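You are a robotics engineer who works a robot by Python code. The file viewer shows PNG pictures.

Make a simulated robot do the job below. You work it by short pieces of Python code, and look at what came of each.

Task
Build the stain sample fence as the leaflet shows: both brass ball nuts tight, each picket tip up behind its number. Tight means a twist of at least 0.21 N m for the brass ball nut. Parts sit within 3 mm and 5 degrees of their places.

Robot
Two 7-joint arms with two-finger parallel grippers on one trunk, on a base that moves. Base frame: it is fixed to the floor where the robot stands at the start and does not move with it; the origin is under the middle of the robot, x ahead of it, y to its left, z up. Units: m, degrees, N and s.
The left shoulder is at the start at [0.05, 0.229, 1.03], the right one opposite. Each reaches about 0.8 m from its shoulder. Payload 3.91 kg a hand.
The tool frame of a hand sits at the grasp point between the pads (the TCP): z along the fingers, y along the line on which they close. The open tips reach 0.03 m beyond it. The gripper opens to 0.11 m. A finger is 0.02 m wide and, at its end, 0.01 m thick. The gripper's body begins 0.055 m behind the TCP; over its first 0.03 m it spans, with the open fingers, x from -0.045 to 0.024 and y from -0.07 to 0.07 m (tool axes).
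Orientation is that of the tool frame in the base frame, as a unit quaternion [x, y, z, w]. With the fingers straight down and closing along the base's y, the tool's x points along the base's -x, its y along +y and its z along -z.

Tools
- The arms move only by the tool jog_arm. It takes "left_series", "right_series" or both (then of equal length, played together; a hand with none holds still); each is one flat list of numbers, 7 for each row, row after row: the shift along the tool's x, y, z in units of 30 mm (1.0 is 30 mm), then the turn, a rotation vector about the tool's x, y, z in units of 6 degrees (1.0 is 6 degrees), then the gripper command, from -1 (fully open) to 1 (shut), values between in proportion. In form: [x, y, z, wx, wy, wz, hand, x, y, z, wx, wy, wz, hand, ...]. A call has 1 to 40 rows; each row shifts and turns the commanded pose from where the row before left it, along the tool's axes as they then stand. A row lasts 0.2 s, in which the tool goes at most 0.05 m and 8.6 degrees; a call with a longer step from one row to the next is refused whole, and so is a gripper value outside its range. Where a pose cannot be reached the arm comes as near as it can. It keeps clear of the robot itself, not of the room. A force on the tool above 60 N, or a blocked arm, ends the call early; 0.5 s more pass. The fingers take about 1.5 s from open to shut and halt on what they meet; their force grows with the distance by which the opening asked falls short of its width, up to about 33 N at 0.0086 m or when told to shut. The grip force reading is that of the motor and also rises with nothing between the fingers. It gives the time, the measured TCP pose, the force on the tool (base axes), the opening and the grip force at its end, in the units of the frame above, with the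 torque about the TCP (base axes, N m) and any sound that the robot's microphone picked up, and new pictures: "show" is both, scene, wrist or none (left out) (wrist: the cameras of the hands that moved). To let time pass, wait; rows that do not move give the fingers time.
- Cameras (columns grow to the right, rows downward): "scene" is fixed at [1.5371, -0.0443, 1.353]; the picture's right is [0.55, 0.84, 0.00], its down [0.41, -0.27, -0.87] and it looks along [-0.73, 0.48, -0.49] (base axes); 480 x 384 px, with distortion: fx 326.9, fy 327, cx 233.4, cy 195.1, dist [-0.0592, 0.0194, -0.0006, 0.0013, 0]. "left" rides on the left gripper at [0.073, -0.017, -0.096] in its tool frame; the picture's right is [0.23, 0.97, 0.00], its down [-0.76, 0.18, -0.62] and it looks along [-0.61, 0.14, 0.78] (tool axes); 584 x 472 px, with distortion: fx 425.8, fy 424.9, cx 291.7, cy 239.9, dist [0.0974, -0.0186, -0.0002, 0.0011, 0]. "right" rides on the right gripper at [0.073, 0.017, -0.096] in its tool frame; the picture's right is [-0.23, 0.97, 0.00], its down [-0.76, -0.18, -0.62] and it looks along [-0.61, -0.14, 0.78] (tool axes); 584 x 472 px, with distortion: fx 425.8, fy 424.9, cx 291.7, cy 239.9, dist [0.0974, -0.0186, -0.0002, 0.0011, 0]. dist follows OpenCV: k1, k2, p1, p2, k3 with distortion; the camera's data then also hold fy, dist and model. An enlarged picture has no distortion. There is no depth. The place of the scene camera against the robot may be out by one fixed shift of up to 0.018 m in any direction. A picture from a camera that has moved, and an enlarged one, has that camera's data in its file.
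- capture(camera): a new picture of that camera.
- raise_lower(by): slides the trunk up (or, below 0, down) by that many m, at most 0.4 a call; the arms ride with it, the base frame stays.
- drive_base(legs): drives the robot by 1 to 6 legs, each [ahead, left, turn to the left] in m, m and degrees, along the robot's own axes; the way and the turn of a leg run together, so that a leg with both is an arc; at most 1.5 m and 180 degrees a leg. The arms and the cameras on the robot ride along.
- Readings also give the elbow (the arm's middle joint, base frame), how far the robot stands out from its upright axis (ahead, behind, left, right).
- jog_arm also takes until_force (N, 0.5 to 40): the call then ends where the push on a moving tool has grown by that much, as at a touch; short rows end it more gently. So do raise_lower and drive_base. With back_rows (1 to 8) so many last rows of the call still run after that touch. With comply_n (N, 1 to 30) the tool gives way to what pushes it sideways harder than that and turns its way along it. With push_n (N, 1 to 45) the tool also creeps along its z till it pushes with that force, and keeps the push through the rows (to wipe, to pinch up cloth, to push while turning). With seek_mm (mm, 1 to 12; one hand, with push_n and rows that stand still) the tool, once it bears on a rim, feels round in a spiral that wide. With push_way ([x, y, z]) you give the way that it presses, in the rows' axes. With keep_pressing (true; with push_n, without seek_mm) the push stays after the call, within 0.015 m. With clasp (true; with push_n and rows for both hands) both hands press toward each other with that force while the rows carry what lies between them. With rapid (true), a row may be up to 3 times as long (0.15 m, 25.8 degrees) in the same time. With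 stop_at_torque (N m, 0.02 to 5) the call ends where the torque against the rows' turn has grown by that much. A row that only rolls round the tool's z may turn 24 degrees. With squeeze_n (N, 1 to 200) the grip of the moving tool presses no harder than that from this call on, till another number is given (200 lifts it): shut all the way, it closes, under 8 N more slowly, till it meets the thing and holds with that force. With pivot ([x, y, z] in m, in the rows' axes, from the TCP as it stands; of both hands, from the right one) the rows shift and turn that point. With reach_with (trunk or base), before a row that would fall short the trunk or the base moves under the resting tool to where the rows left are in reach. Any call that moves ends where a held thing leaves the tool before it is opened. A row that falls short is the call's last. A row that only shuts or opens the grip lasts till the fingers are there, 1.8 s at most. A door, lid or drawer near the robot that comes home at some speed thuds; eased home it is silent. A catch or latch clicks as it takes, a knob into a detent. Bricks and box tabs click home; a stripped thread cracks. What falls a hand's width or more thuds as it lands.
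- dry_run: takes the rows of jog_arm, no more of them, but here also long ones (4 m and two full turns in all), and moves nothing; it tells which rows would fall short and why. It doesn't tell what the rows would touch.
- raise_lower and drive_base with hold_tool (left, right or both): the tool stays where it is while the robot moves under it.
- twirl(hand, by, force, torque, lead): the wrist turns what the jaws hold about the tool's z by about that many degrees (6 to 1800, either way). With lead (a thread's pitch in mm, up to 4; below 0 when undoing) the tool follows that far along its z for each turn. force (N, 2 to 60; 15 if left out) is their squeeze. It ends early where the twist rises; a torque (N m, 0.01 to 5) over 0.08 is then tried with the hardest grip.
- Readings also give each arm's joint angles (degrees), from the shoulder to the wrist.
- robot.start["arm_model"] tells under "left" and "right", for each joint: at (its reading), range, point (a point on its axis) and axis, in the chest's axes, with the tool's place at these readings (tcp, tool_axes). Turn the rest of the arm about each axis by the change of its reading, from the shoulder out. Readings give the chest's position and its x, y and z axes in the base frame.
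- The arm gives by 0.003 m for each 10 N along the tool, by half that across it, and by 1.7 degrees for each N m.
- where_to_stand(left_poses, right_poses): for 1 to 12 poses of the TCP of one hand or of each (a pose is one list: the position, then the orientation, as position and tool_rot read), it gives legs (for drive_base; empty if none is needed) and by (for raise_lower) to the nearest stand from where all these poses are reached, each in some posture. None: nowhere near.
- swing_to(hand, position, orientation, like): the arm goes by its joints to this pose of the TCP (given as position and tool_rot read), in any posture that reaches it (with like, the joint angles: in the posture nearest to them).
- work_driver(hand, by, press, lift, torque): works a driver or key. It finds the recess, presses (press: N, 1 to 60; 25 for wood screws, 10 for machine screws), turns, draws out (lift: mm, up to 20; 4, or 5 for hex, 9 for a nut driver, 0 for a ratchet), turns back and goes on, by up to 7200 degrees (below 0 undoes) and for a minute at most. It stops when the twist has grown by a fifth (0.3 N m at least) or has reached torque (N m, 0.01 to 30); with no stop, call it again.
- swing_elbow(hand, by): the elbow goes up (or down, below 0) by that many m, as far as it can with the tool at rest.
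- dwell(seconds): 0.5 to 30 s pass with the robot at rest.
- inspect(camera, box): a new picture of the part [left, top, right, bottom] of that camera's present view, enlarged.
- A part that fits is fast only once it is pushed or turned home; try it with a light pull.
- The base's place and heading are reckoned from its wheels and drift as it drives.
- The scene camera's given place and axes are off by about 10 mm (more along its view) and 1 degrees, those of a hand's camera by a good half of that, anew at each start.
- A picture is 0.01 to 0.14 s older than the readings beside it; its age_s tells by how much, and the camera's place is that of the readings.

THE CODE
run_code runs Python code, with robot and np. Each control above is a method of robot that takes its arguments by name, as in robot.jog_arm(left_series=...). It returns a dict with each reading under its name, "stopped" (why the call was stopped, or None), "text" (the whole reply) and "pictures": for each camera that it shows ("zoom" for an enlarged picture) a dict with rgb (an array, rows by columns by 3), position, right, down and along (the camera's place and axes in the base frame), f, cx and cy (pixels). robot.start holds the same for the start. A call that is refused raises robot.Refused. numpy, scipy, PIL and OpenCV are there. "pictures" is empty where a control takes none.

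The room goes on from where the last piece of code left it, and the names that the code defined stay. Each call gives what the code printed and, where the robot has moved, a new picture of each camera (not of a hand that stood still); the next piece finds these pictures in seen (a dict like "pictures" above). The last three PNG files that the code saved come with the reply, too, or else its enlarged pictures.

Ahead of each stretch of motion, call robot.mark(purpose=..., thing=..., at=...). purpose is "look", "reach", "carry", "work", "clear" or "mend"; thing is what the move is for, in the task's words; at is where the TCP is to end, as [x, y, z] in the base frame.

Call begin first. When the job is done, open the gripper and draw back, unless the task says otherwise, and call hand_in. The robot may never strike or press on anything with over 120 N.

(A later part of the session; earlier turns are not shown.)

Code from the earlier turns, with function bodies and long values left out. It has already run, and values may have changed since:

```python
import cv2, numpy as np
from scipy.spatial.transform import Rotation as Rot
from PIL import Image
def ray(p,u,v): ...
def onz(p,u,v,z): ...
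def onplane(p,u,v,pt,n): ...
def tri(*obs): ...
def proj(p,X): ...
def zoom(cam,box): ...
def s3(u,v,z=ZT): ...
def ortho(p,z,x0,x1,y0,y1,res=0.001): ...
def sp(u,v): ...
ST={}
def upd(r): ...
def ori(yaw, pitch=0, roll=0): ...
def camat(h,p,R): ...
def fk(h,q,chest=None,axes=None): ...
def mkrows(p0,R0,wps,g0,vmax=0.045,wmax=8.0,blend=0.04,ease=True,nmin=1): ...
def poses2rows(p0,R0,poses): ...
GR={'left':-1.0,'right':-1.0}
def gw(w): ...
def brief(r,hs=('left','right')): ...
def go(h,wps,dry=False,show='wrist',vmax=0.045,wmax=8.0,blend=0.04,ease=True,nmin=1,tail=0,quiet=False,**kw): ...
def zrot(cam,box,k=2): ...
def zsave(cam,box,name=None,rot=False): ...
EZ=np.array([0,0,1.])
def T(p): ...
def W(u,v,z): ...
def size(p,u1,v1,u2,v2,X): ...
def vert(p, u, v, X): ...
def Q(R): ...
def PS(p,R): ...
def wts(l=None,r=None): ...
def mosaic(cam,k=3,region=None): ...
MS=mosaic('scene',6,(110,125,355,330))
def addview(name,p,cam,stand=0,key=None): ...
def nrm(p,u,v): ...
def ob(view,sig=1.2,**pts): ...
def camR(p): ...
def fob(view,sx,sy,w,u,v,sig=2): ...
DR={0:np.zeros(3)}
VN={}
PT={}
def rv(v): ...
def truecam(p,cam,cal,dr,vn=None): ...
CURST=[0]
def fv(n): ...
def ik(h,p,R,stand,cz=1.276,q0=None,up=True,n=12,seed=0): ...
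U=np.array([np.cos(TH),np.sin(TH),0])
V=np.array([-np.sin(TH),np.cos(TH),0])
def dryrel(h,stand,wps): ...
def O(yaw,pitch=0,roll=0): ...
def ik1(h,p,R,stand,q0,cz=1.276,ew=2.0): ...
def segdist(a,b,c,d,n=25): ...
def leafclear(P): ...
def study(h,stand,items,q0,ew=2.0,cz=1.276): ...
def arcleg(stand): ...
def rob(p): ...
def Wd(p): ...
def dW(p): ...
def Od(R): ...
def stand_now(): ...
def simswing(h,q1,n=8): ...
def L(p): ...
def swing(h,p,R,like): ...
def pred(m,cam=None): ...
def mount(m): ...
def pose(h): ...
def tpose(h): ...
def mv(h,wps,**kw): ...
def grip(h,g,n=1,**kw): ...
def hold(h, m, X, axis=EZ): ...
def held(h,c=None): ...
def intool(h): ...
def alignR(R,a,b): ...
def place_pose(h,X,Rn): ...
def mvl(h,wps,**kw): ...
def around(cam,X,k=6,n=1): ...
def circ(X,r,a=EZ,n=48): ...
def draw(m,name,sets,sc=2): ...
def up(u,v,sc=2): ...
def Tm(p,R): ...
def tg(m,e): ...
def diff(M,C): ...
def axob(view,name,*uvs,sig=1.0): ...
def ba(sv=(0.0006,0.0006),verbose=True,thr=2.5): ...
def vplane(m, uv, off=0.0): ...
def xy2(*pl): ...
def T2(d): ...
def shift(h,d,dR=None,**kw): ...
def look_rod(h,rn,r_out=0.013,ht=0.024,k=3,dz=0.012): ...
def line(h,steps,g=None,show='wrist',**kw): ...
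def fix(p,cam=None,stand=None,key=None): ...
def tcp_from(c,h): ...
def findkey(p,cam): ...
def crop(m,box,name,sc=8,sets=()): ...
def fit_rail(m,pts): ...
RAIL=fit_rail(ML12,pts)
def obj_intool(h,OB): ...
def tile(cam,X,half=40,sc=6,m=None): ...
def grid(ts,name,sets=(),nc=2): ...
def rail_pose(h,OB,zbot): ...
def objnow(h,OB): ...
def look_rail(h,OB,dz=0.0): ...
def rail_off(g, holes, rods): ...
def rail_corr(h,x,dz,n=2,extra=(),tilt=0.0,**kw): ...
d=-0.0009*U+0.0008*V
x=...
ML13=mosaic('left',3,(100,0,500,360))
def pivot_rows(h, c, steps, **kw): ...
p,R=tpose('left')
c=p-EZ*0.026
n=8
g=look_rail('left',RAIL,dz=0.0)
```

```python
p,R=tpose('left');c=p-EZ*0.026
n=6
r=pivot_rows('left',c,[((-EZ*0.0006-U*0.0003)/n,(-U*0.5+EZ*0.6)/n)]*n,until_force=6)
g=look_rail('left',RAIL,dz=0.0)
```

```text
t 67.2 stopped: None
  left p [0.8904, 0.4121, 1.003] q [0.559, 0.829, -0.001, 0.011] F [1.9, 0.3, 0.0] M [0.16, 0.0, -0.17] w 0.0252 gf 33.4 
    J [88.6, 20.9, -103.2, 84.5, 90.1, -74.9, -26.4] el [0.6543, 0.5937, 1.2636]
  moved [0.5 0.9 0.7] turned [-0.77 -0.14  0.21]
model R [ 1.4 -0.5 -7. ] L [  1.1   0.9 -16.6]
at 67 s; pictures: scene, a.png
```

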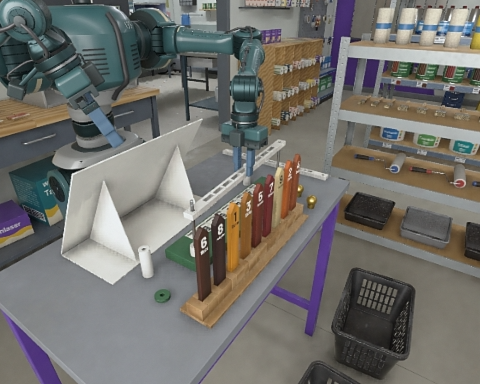

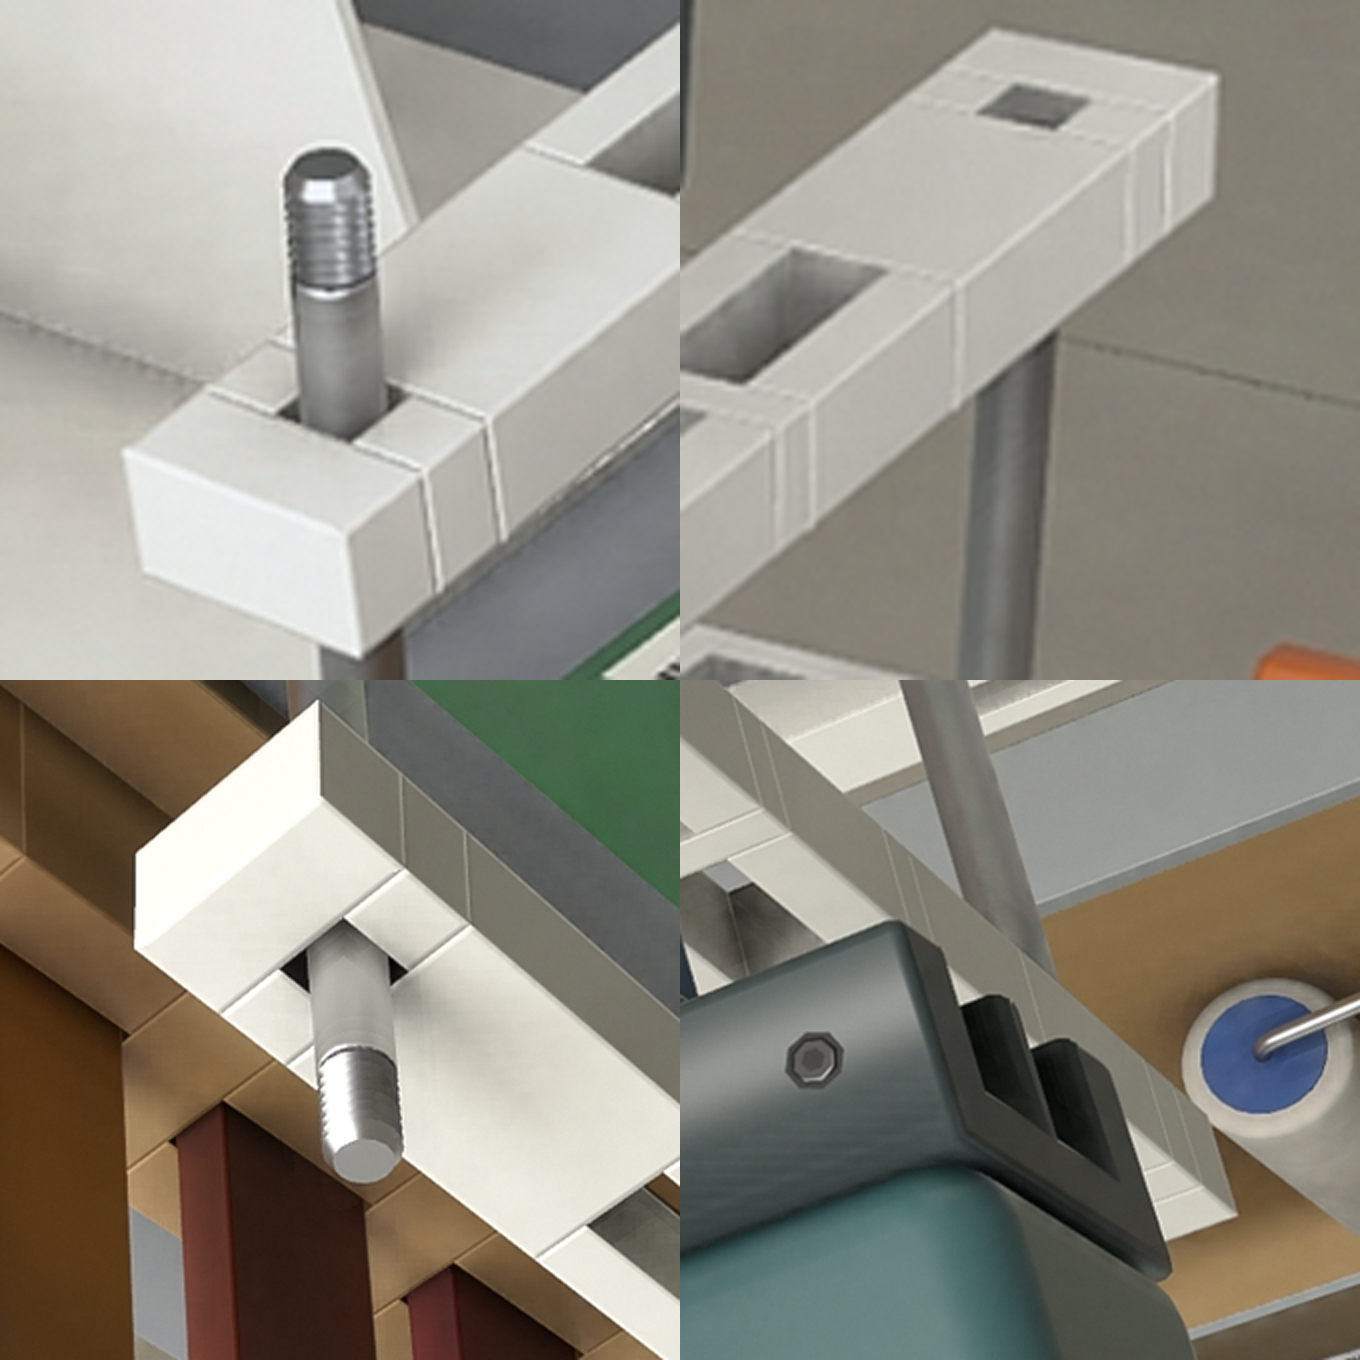

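```python
p,R=tpose('left');c=p-EZ*0.026
n=5
r=pivot_rows('left',c,[((-EZ*0.0012-U*0.0002)/n,(-U*0.3+EZ*0.25)/n)]*n+[(EZ*0,EZ*0)]*2,until_force=7)
g=look_rail('left',RAIL,dz=0.0)
```

```text
t 68.8 stopped: None
  left p [0.8905, 0.4114, 1.0031] q [0.557, 0.83, -0.005, 0.013] F [2.1, 0.7, 3.1] M [0.24, 0.03, -0.21] w 0.0252 gf 33.0 
    J [88.5, 21.1, -103.1, 84.5, 90.2, -74.7, -26.4] el [0.6542, 0.593, 1.2655]
  moved [-0.5 -1.  -0.6] turned [-0.41  0.06  0.18]
model R [ 1.7 -1.7 -6.1] L [ -0.   -0.2 -18.7]
at 69 s; pictures: scene, a.png
```

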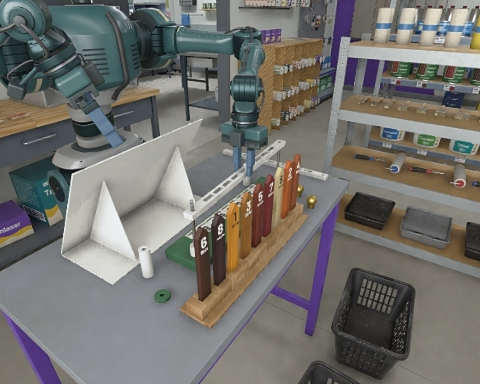

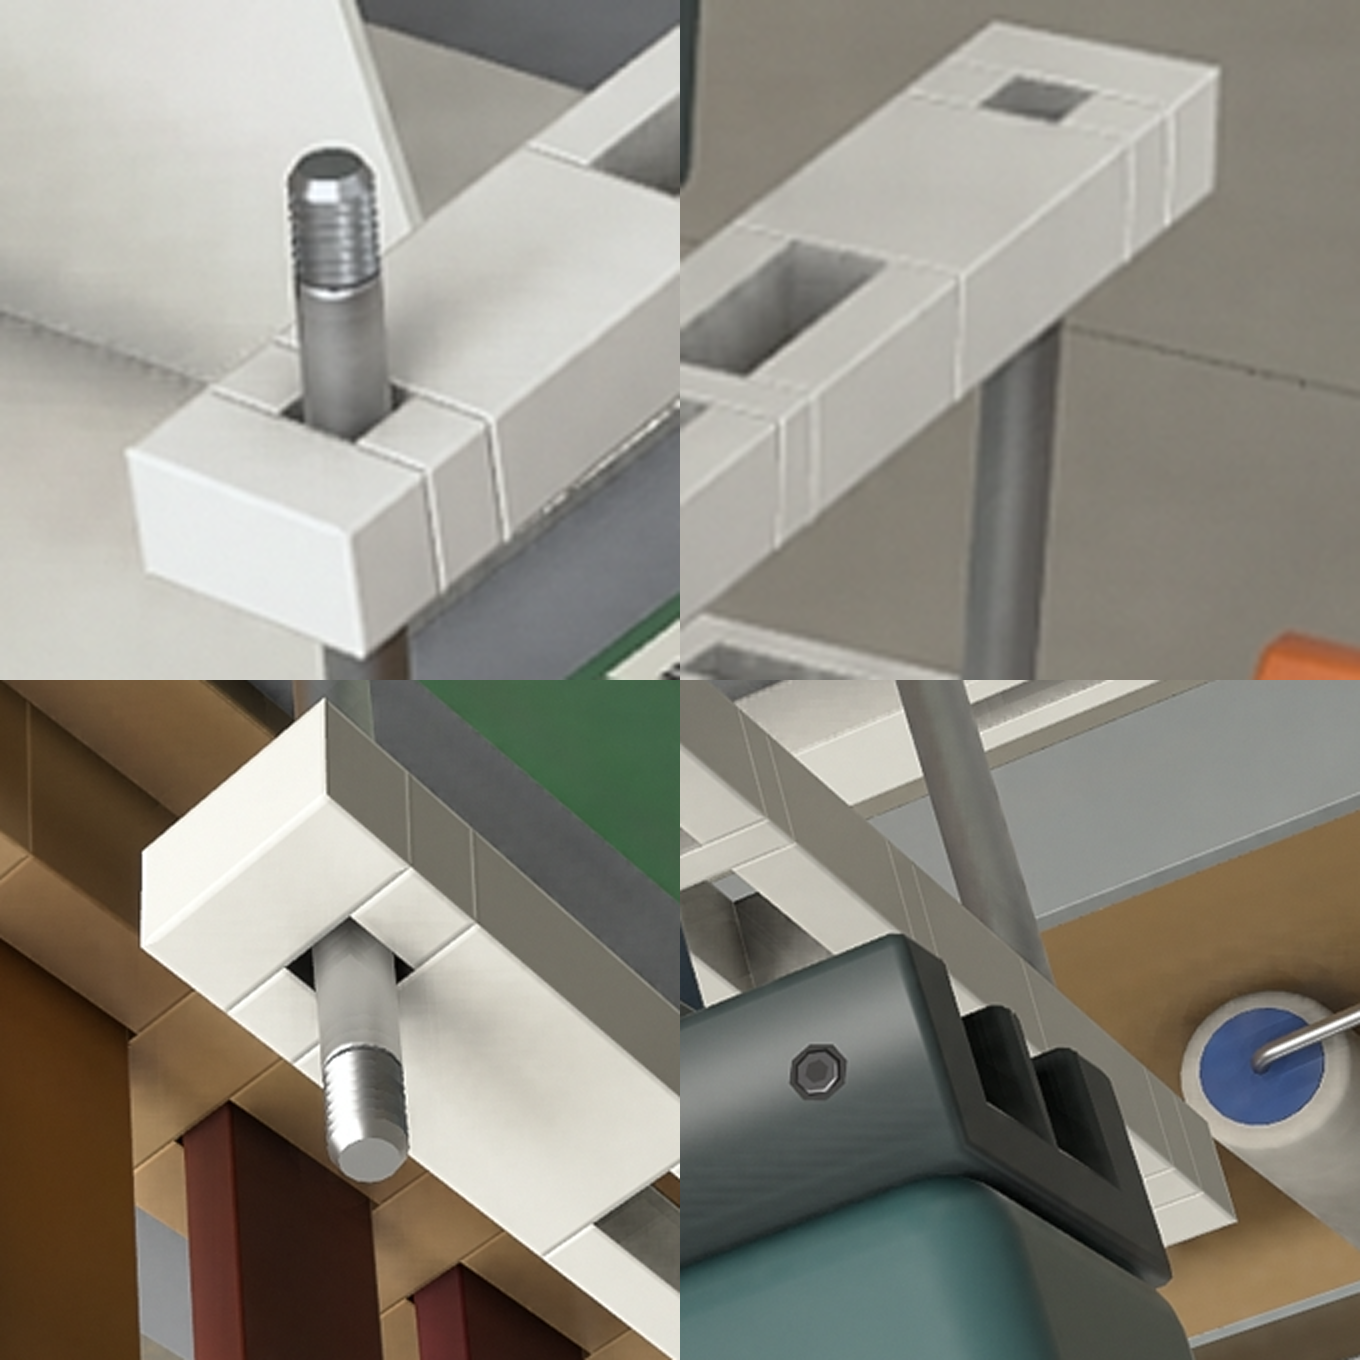

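```python
R=O(90,15);zt=R.apply([0,0,1]);C0=PT['rodRt']+V*0.034;C0[2]=PT['rodRt'][2]-0.0235-0.007
G=C0-zt*0.019;print(T(G))
robot.mark(purpose='mend',thing='rail (lift its wedged right end)',at=L(Wd(G)))
wp=[(W(0.96,-0.19,1.12),O(85,17),gw(0.06)),(G-zt*0.04,R,gw(0.05))]
mv('right',wp,dry=True)
r=mvl('right',wp,vmax=0.035)
MR11=mosaic('right',3,(100,0,500,360));Image.fromarray(MR11['rgb']).save('b.png');pred(MR11)
```

```text
[ 0.9791 -0.1354  0.9832]
7 rows; every row is in reach
t 70.8 stopped: stopped in row 7 (right hand): the arm was blocked; the commanded pose is now the measured one
  right p [0.9645, 0.1951, 1.0917] q [0.804, -0.577, -0.116, -0.081] F [-0.8, 1.7, 0.2] M [-0.05, -0.02, 0.0] w 0.0533 gf 0.1 
    J [86.0, 46.6, -85.3, 98.7, 97.0, -78.9, -35.2] el [0.8804, -0.1387, 1.2648]
  err [  0.7222 -39.2363  71.5756] [ 1.1762  0.7175 -3.5305]
{'washL': (1139, 523), 'longL': (1039, 818), 'rAf': (611, 909), 'rodLb': (771, 788), 'nut1': (486, 813), 'nut2': (634, 830), 'lfoot': (1022, 439), 'labnl': (908, 713), 'labfl': (815, 734), 'basenl': (928, 779), 'rBf': (665, 951), 'p2': (423, 1073), 'p9': (358, 1017), 'p7': (277, 945), 'p5': (172, 852), 'p3': (29, 731), 'rodRt': (486, 235), 'd98': (662, 116), 'd87': (692, 237), 'd76': (718, 341), 'd65': (741, 430), 'd54': (759, 507), 'd43': (776, 575), 'd32': (790, 634), 'd21': (803, 686), 'rkp': (574, 686)}
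at 71 s; hardest press of base, trunk or arm so far: 41 N; pictures: scene, right, b.png
```

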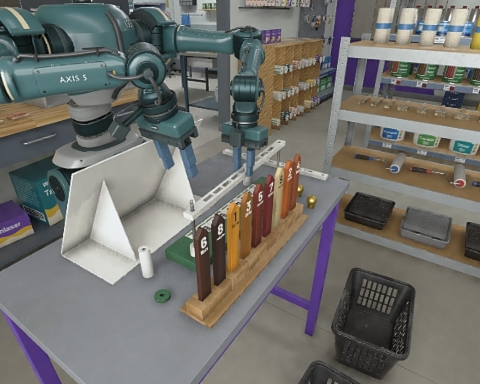

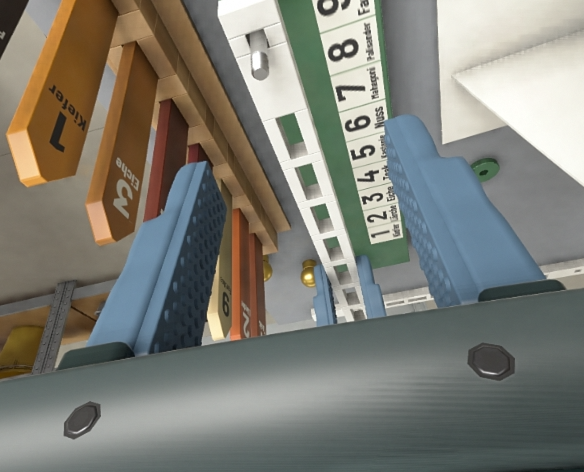

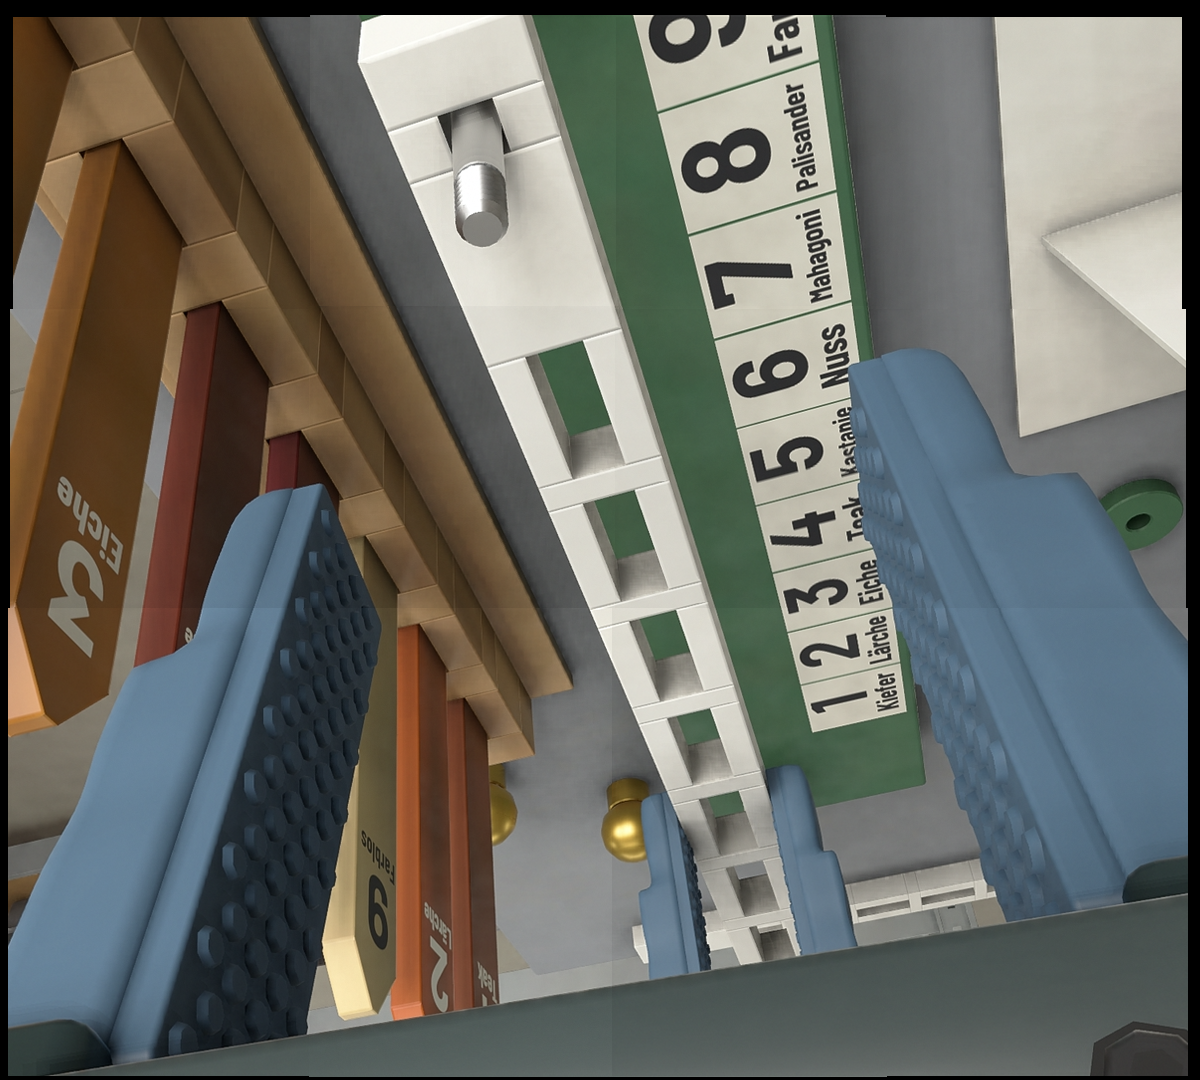

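```python
print(r['text'])
P,_=fk('right',ST['right_joint angles']);print(T(np.array([dW(x) for x in P])),leafclear(np.array([dW(x) for x in P])))
P,_=fk('left',ST['left_joint angles']);print(T(np.array([dW(x) for x in P])))
MSe=mosaic('scene',4,(0,0,340,300));Image.fromarray(MSe['rgb']).save('a.png')
```

```text
time: 70.8
left_position: [0.8904, 0.4114, 1.0028]
left_tool_rot: [0.556, 0.831, -0.006, 0.013]
left_wrist_force: [-2.7, 0.7, 4.9]
left_moment: [0.08, 0.09, 0.02]
left_width: 0.0252
left_finger_force: 32.9
left_joint angles: [88.1, 21.0, -103.2, 84.3, 90.1, -74.5, -26.4]
left_elbow: [0.6573, 0.5941, 1.2636]
right_position: [0.9645, 0.1951, 1.0917]
right_tool_rot: [0.804, -0.577, -0.116, -0.081]
right_wrist_force: [-0.8, 1.7, 0.2]
right_moment: [-0.05, -0.02, 0.0]
right_width: 0.0533
right_finger_force: 0.1
right_joint angles: [86.0, 46.6, -85.3, 98.7, 97.0, -78.9, -35.2]
right_elbow: [0.8804, -0.1387, 1.2648]
right joints allow a turn about the tool's z of: [210.0, -130.0]
the trunk leant on something, up to 47 N
trunk travel left (down, up): [-0.499, 0.004]
robot x, y, heading: [0.4575, 0.1651, 22.4]
stands out: [0.551, 0.295, 0.389, 0.505]
chest position: [0.4579, 0.1656, 1.279]
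chest axes: [[0.9258, 0.3781, -0.0004], [-0.3781, 0.9258, 0.0], [0.0004, 0.0002, 1.0]]
hardest press of base, trunk or arm so far: 41 N
stops so far: 1
stopped in row 7 (right hand): the arm was blocked; the commanded pose is now the measured one
[[ 0.5362 -0.1831  1.279 ]
 [ 0.5363 -0.2475  1.279 ]
 [ 0.6001 -0.315   1.2745]
 [ 0.7636 -0.4588  1.2647]
 [ 0.8384 -0.3955  1.2674]
 [ 0.9638 -0.2348  1.2751]
 [ 0.9646 -0.2194  1.2223]
 [ 0.9665 -0.1817  1.0927]] (np.float64(0.18758327139775685), np.float64(0.15401008885416978))
[[0.5359 0.1461 1.279 ]
 [0.5358 0.2105 1.279 ]
 [0.6226 0.2439 1.276 ]
 [0.8318 0.3036 1.2644]
 [0.8913 0.2292 1.2411]
 [0.9796 0.0521 1.1917]
 [0.9798 0.0505 1.1367]
 [0.9803 0.0469 1.0017]]
at 71 s; hardest press of base, trunk or arm so far: 41 N; pictures: a.png
```

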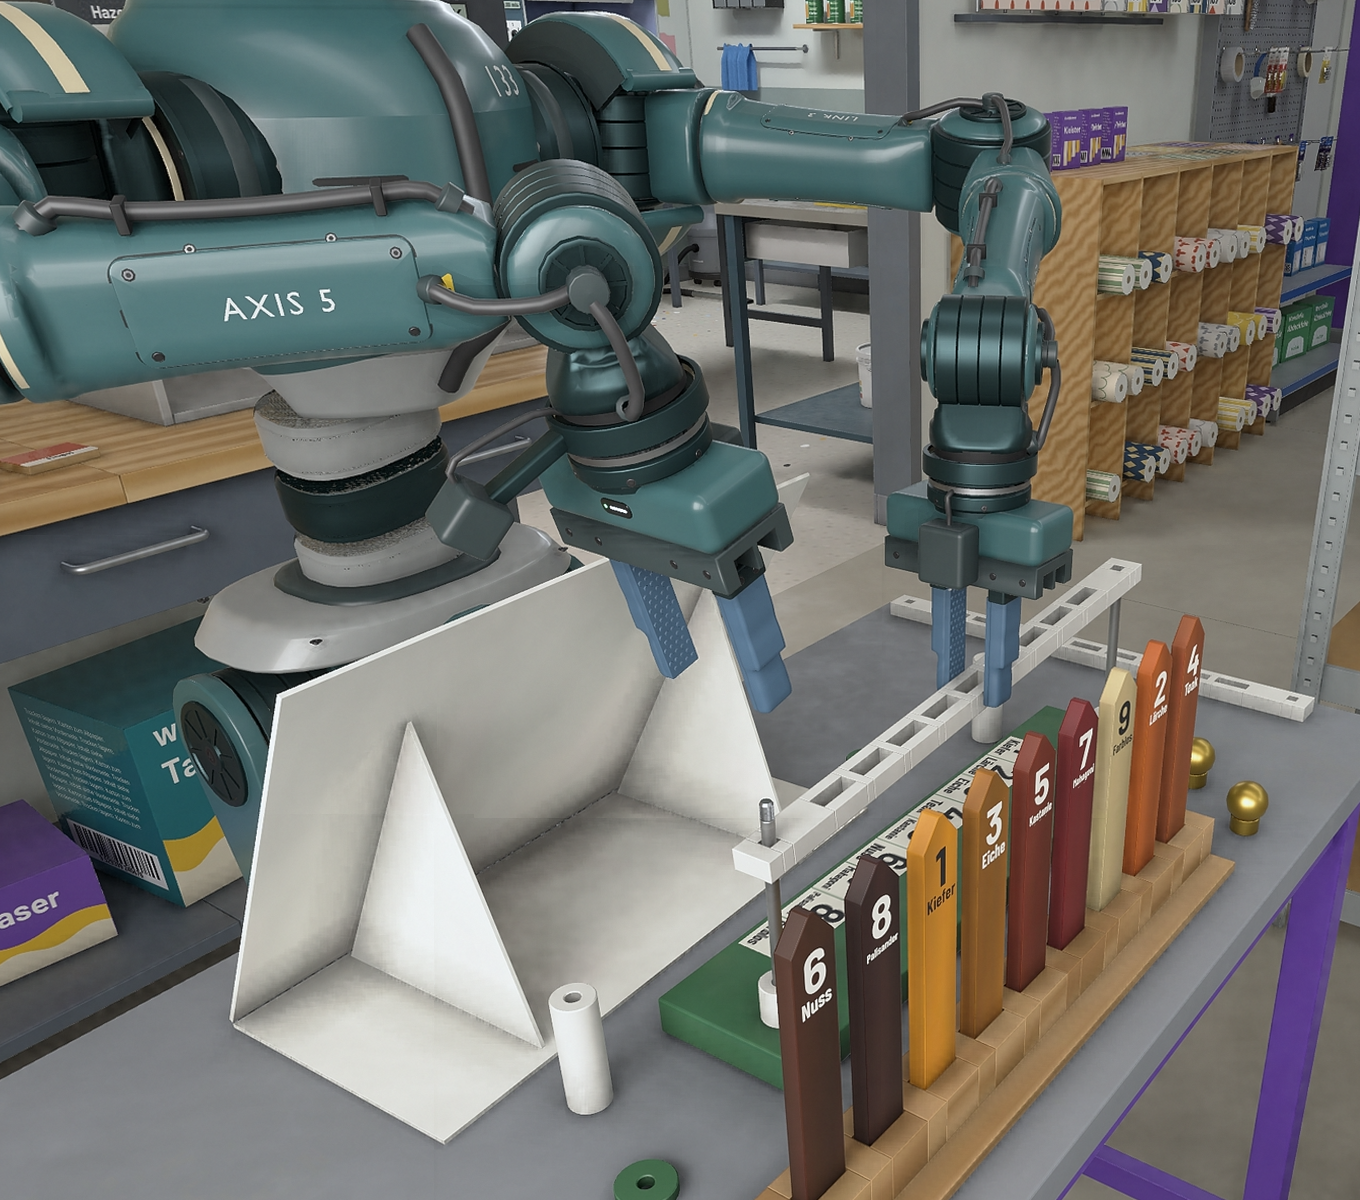

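```python
r=upd(robot.dwell(seconds=0.5));print(r['text'])
MS2=mosaic('scene',6,(110,125,355,330))
g0=cv2.cvtColor(MS['rgb'],cv2.COLOR_RGB2GRAY).astype(np.float32);g1=cv2.cvtColor(MS2['rgb'],cv2.COLOR_RGB2GRAY).astype(np.float32)
for n,(u,v) in dict(longR=(199,746),washR=(309,1023),table=(1420,345),base=(345,760),nut1=(1211,453),p1=(735,490),leaf=(150,800),rack=(440,1100)).items():
    sh,_=cv2.phaseCorrelate(g0[v-40:v+40,u-40:u+40].copy(),g1[v-40:v+40,u-40:u+40].copy(),cv2.createHanningWindow((80,80),cv2.CV_32F));print(n,np.round(sh,2))
```

```text
time: 71.3
left_position: [0.8923, 0.4117, 1.0015]
left_tool_rot: [0.556, 0.831, -0.005, 0.012]
left_wrist_force: [1.0, -1.2, -5.1]
left_mean force: [-0.16, 0.24, -0.42]
left_moment: [0.06, 0.03, -0.04]
left_width: 0.0252
left_finger_force: 32.9
left_joint angles: [87.9, 20.9, -103.1, 84.2, 89.7, -74.6, -26.4]
left_elbow: [0.6557, 0.5957, 1.2633]
right_position: [0.9647, 0.1948, 1.0918]
right_tool_rot: [0.804, -0.578, -0.116, -0.081]
right_wrist_force: [-0.7, 0.1, 0.2]
right_mean force: [0.09, 0.3, 0.18]
right_moment: [-0.01, 0.01, 0.01]
right_width: 0.0533
right_finger_force: 0.0
right_joint angles: [85.8, 46.6, -85.1, 98.7, 96.9, -79.0, -35.2]
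right_elbow: [0.8825, -0.1376, 1.2619]
the trunk leant on something, up to 59 N
trunk travel left (down, up): [-0.499, 0.004]
robot x, y, heading: [0.4574, 0.1651, 22.4]
stands out: [0.551, 0.295, 0.388, 0.505]
chest position: [0.458, 0.1657, 1.279]
chest axes: [[0.9258, 0.3779, -0.0006], [-0.3779, 0.9259, 0.0], [0.0005, 0.0002, 1.0]]
hardest press of base, trunk or arm so far: 57 N
stops so far: 1
longR [-0.12 -0.02]
washR [-0.15  0.03]
table [0.12 0.14]
base [ 0.16 -0.21]
nut1 [ 0.06 -0.03]
p1 [0.01 0.04]
leaf [-0.04  0.1 ]
rack [ 0.13 -0.  ]
at 71 s; hardest press of base, trunk or arm so far: 57 N; pictures: scene, 634_zoom.png, 635_zoom.png, 636_zoom.png
```

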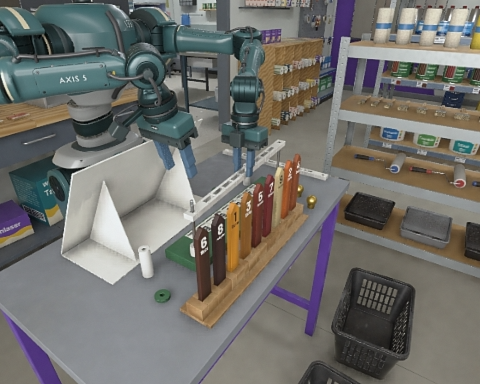

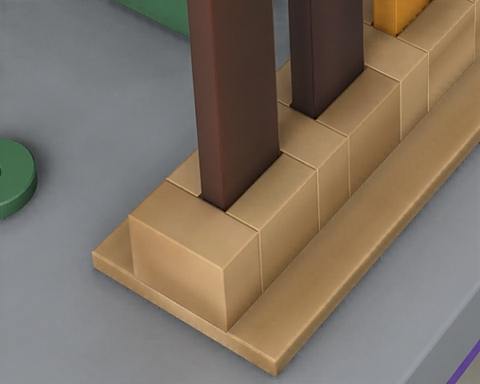

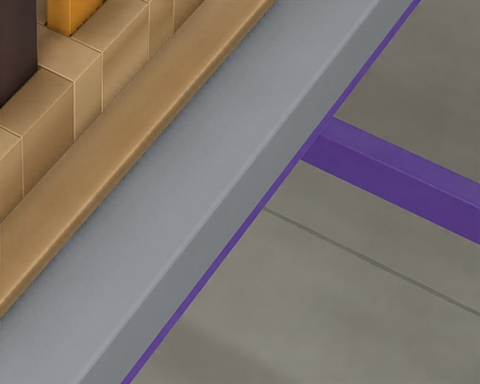

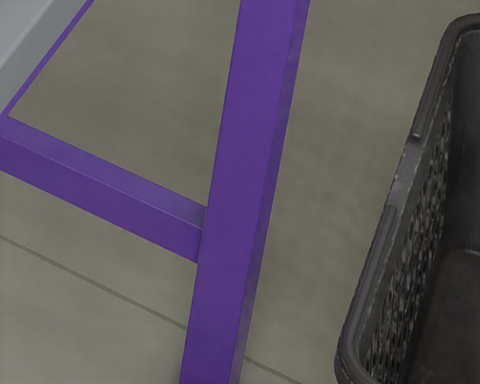

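```python
robot.mark(purpose='mend',thing='back the trunk off the table edge',at=L(ST['left_position']))
r=upd(robot.jog_arm(left_series=[0,0,0,0,0,0,gw(0.05)]));GR['left']=gw(0.05)
r1=r['text']
r=upd(robot.drive_base(legs=[[-0.035,0,0]],hold_tool='both'))
print(r1[-500:]);print(r['text'])
```

```text
-85.1, 98.7, 96.9, -79.0, -35.1]
right_elbow: [0.8825, -0.1376, 1.2619]
left joints allow a turn about the tool's z of: [140.0, -200.0]
the trunk leant on something, up to 52 N
trunk travel left (down, up): [-0.499, 0.004]
robot x, y, heading: [0.4575, 0.1651, 22.4]
stands out: [0.551, 0.295, 0.388, 0.505]
chest position: [0.4579, 0.1656, 1.2791]
chest axes: [[0.9258, 0.3781, -0.0004], [-0.3781, 0.9258, 0.0], [0.0004, 0.0002, 1.0]]
hardest press of base, trunk or arm so far: 57 N
stops so far: 1
time: 75.2
left_position: [0.8917, 0.412, 0.9905]
left_tool_rot: [0.556, 0.831, -0.004, 0.012]
left_wrist_force: [0.4, 0.2, 0.0]
left_moment: [-0.01, 0.01, -0.03]
left_width: 0.05
left_finger_force: 0.0
left_joint angles: [87.5, 19.7, -102.5, 80.6, 90.2, -75.0, -28.8]
left_elbow: [0.6476, 0.5823, 1.2511]
right_position: [0.9657, 0.1951, 1.0803]
right_tool_rot: [0.804, -0.577, -0.116, -0.082]
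right_wrist_force: [0.4, -0.4, -0.7]
right_moment: [0.01, 0.01, -0.02]
right_width: 0.0533
right_finger_force: 0.0
right_joint angles: [85.6, 45.2, -84.8, 95.6, 97.0, -79.4, -36.9]
right_elbow: [0.8728, -0.1347, 1.249]
the trunk leant on something, up to 72 N
trunk travel left (down, up): [-0.488, 0.015]
robot x, y, heading: [0.4495, 0.1599, 22.1]
stands out: [0.562, 0.295, 0.383, 0.5]
chest position: [0.448, 0.1608, 1.2671]
chest axes: [[0.9257, 0.3782, 0.0006], [-0.3782, 0.9257, 0.0001], [-0.0005, -0.0003, 1.0]]
hardest press of base, trunk or arm so far: 72 N
stops so far: 2
stopped in leg 1: the robot was blocked (no touch is felt); the commanded pose is now the measured one
at 75 s; hardest press of base, trunk or arm so far: 72 N; pictures: scene, right, left
```

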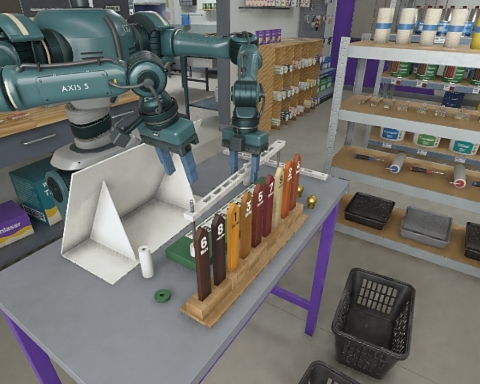

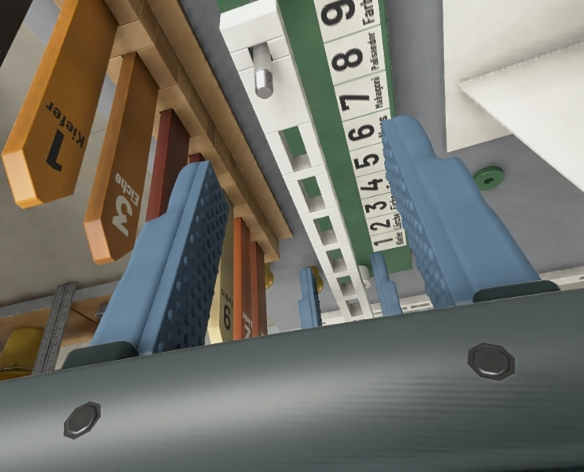

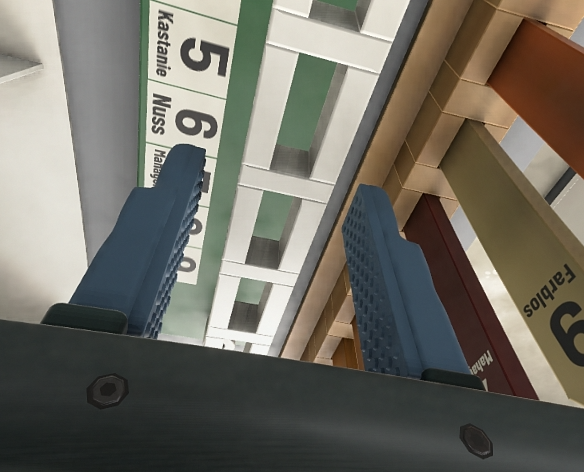

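```python
r=upd(robot.dwell(seconds=0.5));print(r['text'])
```

```text
time: 75.7
left_position: [0.8925, 0.4124, 0.9898]
left_tool_rot: [0.556, 0.831, -0.004, 0.012]
left_wrist_force: [0.3, -0.7, -0.2]
left_mean force: [0.02, 0.36, -0.13]
left_moment: [-0.04, 0.01, 0.04]
left_width: 0.05
left_finger_force: 0.1
left_joint angles: [87.5, 19.7, -102.5, 80.6, 90.2, -75.1, -28.8]
left_elbow: [0.6476, 0.5823, 1.2511]
right_position: [0.9642, 0.1942, 1.0806]
right_tool_rot: [0.804, -0.578, -0.115, -0.08]
right_wrist_force: [0.3, 0.3, 0.3]
right_mean force: [-0.37, -0.24, -0.26]
right_moment: [-0.01, 0.03, -0.02]
right_width: 0.0533
right_finger_force: 0.0
right_joint angles: [85.6, 45.2, -84.8, 95.6, 97.0, -79.4, -36.9]
right_elbow: [0.8728, -0.1347, 1.249]
trunk travel left (down, up): [-0.488, 0.015]
robot x, y, heading: [0.4494, 0.1595, 22.1]
stands out: [0.563, 0.295, 0.383, 0.5]
chest position: [0.4483, 0.1607, 1.2669]
chest axes: [[0.9257, 0.3782, 0.0], [-0.3782, 0.9257, 0.0], [0.0, 0.0, 1.0]]
hardest press of base, trunk or arm so far: 72 N
stops so far: 2
at 76 s; hardest press of base, trunk or arm so far: 72 N; pictures: scene
```

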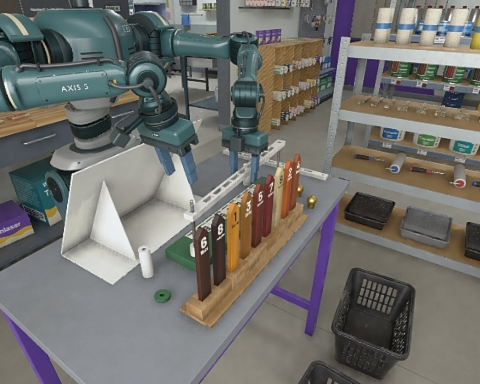

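```python
r=upd(robot.drive_base(legs=[[-0.03,0,0]],hold_tool='both'));print(r['text'])
CURST[0]=3;DR[3]=DR[2].copy()
MR12=mosaic('right',3,(100,0,500,360));Image.fromarray(MR12['rgb']).save('a.png');pred(MR12)
ML14=mosaic('left',3,(100,0,500,360));Image.fromarray(ML14['rgb']).save('b.png');pred(ML14)
```

```text
time: 77.1
left_position: [0.8934, 0.4128, 0.9888]
left_tool_rot: [0.556, 0.831, -0.004, 0.012]
left_wrist_force: [0.4, 0.3, 0.6]
left_moment: [0.0, 0.01, 0.05]
left_width: 0.05
left_finger_force: 0.1
left_joint angles: [86.5, 16.5, -101.2, 71.3, 91.3, -76.0, -34.9]
left_elbow: [0.6344, 0.5578, 1.246]
right_position: [0.9652, 0.1936, 1.0802]
right_tool_rot: [0.804, -0.577, -0.117, -0.081]
right_wrist_force: [0.0, -0.8, -1.0]
right_moment: [-0.02, 0.0, 0.02]
right_width: 0.0533
right_finger_force: 0.0
right_joint angles: [85.5, 41.2, -84.2, 87.1, 97.3, -80.5, -41.3]
right_elbow: [0.8541, -0.1256, 1.2468]
trunk travel left (down, up): [-0.487, 0.016]
robot x, y, heading: [0.4189, 0.1483, 22.5]
stands out: [0.593, 0.295, 0.366, 0.484]
chest position: [0.4199, 0.1502, 1.2674]
chest axes: [[0.9257, 0.3782, -0.0004], [-0.3782, 0.9257, 0.0], [0.0004, 0.0001, 1.0]]
hardest press of base, trunk or arm so far: 72 N
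stops so far: 2
{'washL': (1158, 548), 'longL': (1055, 845), 'rAf': (618, 931), 'rodLb': (782, 813), 'nut1': (493, 837), 'nut2': (642, 854), 'lfoot': (1040, 464), 'labnl': (922, 738), 'labfl': (827, 759), 'basenl': (941, 803), 'rBf': (672, 971), 'p9': (367, 1065), 'p7': (284, 996), 'p5': (177, 909), 'p3': (29, 793), 'rodRt': (508, 287), 'd98': (678, 143), 'd87': (708, 265), 'd76': (734, 369), 'd65': (756, 457), 'd54': (773, 534), 'd43': (789, 602), 'd32': (803, 660), 'd21': (816, 712), 'rkp': (583, 710)}
{'rodRb': (357, 969), 'd98': (295, 747), 'd87': (314, 622), 'd76': (335, 476), 'd65': (361, 303), 'd54': (396, 89), 'basefr': (466, 1038)}
at 77 s; hardest press of base, trunk or arm so far: 72 N; pictures: scene, a.png, b.png
```

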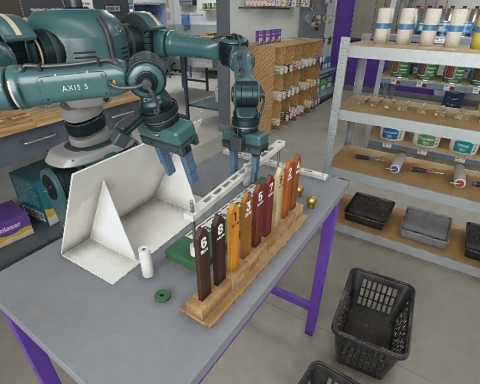

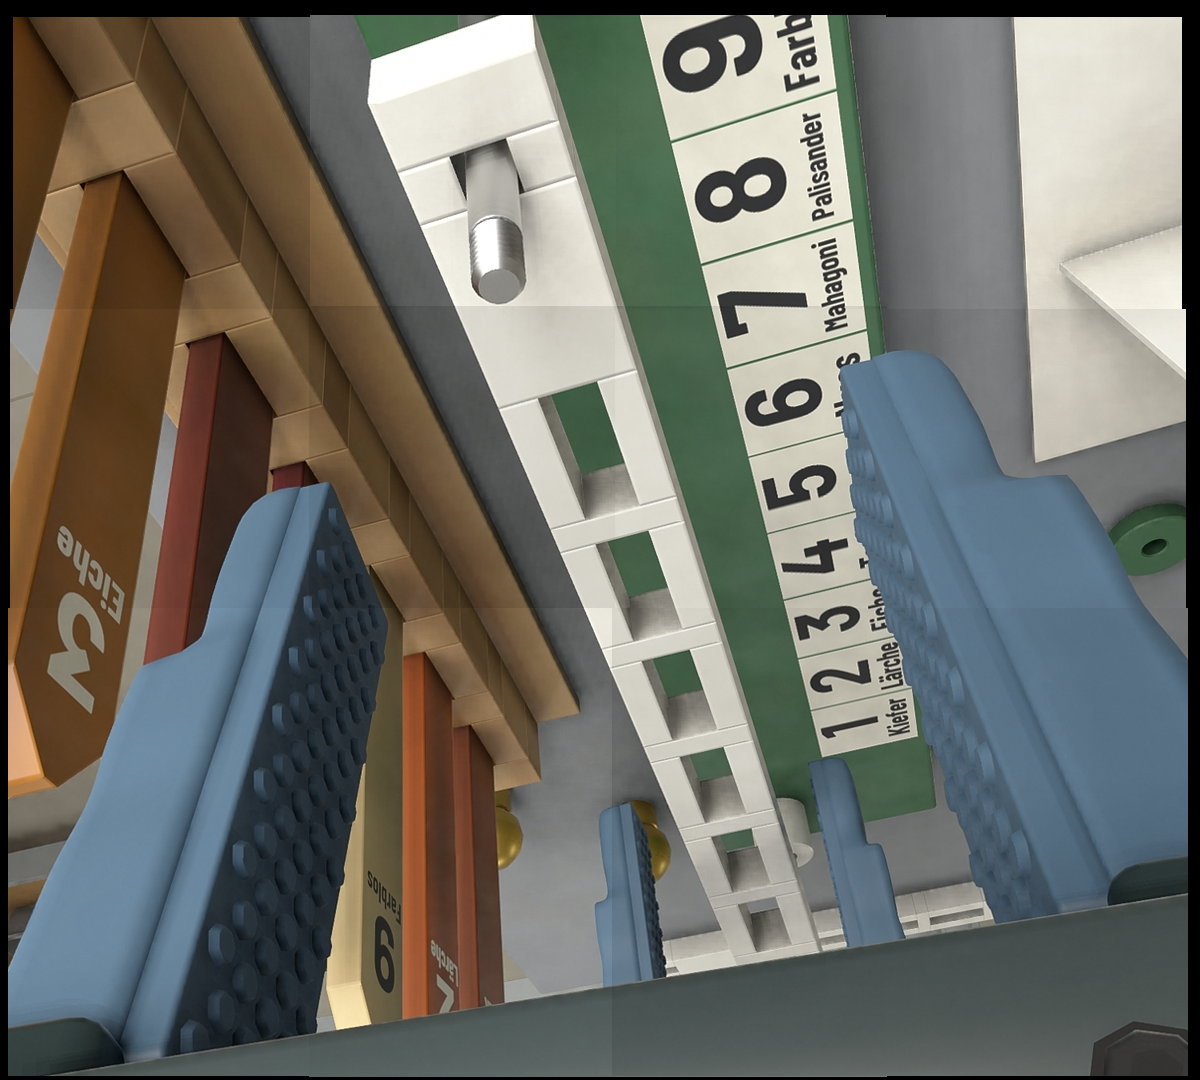

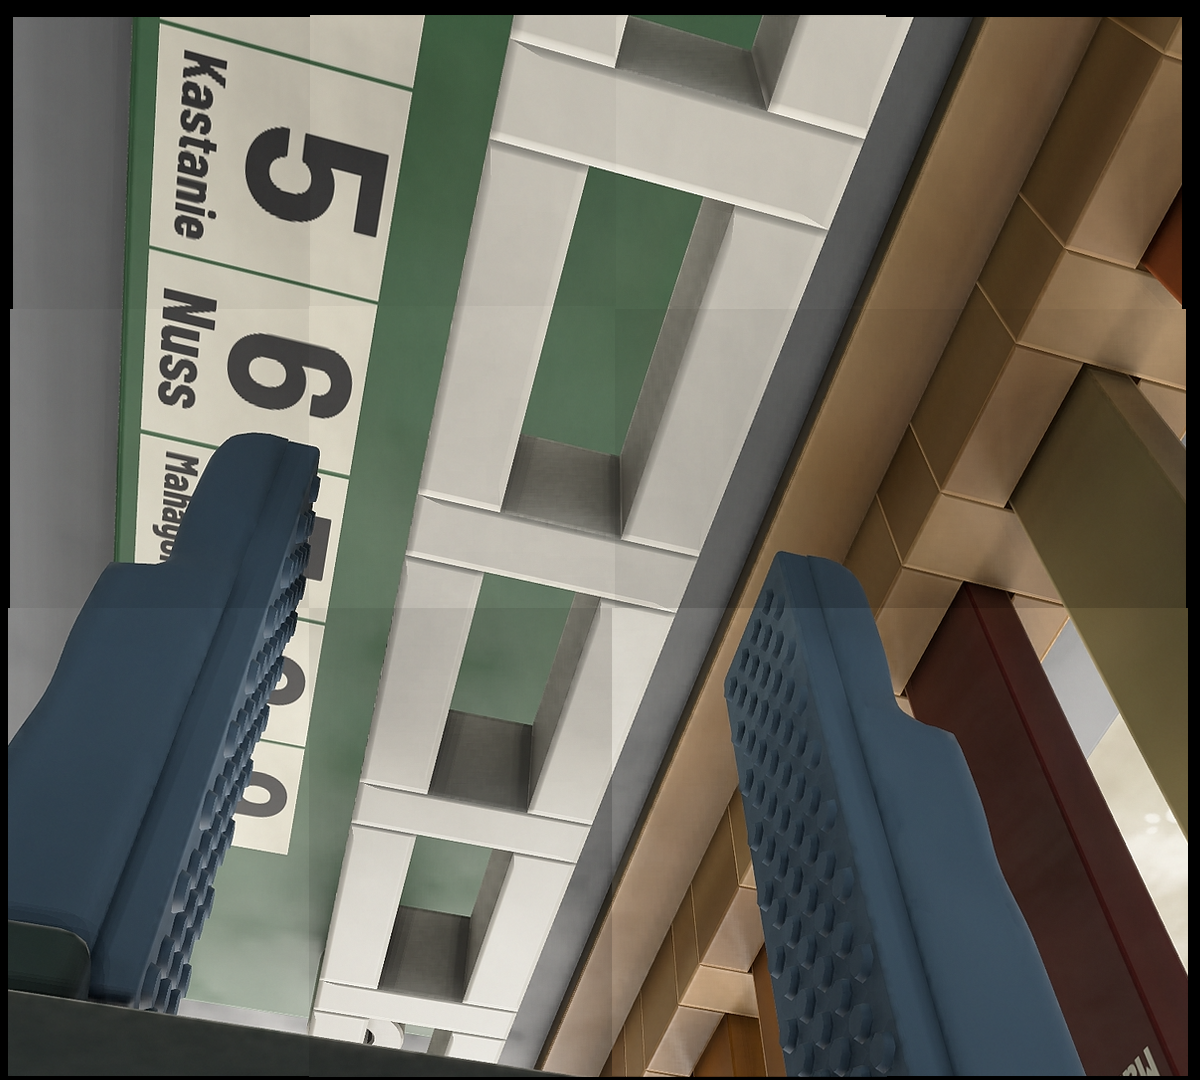

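```python
addview('MR12',MR12,'right',3,'r12');addview('ML14',ML14,'left',3,'l14')
ob('MR12',rodRt=(499,286),d98=(671,142),d87=(701,264),d76=(727,369),d65=(748,457),d54=(767,533),d43=(783,601),d32=(797,659),d21=(810,711),labfl=(822,758),labnl=(918,737),lfoot=(1036,462),washL=(1154,546),rkp=(580,711))
ob('ML14',d54=(413,90),d65=(379,302),d76=(350,477),d87=(325,623),d98=(305,747),labfr=(288,855))
sd=ba(sv=(0.001,0.0006));print(VN['r12']*1000,VN['l14']*1000)
R=O(90,15);zt=R.apply([0,0,1]);C0=PT['rodRt']+V*0.034+U*0.0003;C0[2]=PT['rodRt'][2]-0.0235-0.007
G=C0-zt*0.019;print(T(G),T(tpose('right')[0]),T(tpose('left')[0]))
robot.mark(purpose='mend',thing='rail (lift its wedged right end)',at=L(Wd(G)))
r=mvl('right',[(G-zt*0.04,R,gw(0.045)),(G-zt*0.008,R)],vmax=0.02)
print([l for l in r['text'].split('\n') if 'trunk' in l or 'chest' in l])
MR13=mosaic('right',3,(100,0,500,360));Image.fromarray(MR13['rgb']).save('a.png');pred(MR13)
```

```text
rms 0.56 cost 84.6 ax [ 0.2  0.2 -0.   0.6  0.1]
left [ 2.7 -1.9 -1.5] [ 0.5  0.8 -0.6] | right [-2.8  2.4  4.3] [-0.56  0.02  0.57] | scene [-8.  -6.1 13. ] [-0.55  0.82  0.56] | fing [0.0095 0.0294 0.0009] drift {0: [0.0, 0.0, 0.0], 1: [-1.2, 2.6, 1.3], 2: [-1.9, 4.6, 4.4], 3: [-3.9, 3.8, 6.0]}
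VN {}
[ 0.2988  0.3886  0.4068  0.0814  0.2442 -0.1291] [-0.3087 -0.3785  0.0366 -0.0332  0.0246  0.0727]
[ 0.9799 -0.1354  0.9835] [ 0.967  -0.1819  1.0799] [0.9818 0.0457 0.9889]
t 79.0 stopped: None
  right p [0.9608, 0.2396, 0.9908] q [0.822, -0.554, -0.109, -0.074] F [1.1, -0.2, 1.0] M [0.01, 0.02, 0.01] w 0.0451 gf 0.2 
    J [77.2, 31.8, -87.0, 79.0, 90.6, -73.3, -44.5] el [0.8565, -0.0761, 1.2091]
  err [-1.883  -1.5688  0.3948] [ 0.1515  0.0062 -0.1411]
['trunk travel left (down, up): [-0.487, 0.016]', 'chest position: [0.4194, 0.15, 1.2674]', 'chest axes: [[0.9257, 0.3782, 0.0], [-0.3782, 0.9257, 0.0], [0.0, 0.0, 1.0]]', 'hardest press of base, trunk or arm so far: 72 N']
{'longL': (1096, 1037), 'rAf': (573, 1079), 'rodLb': (774, 975), 'nut1': (434, 991), 'nut2': (608, 1010), 'lfoot': (1118, 607), 'labnl': (945, 903), 'labfl': (832, 922), 'basenl': (955, 966), 'rodRt': (508, 500), 'd98': (725, 207), 'd87': (749, 365), 'd76': (768, 493), 'd65': (784, 597), 'd54': (797, 684), 'd43': (808, 758), 'd32': (817, 820), 'd21': (825, 874), 'rkp': (548, 856)}
at 79 s; hardest press of base, trunk or arm so far: 72 N; pictures: scene, right, a.png
```

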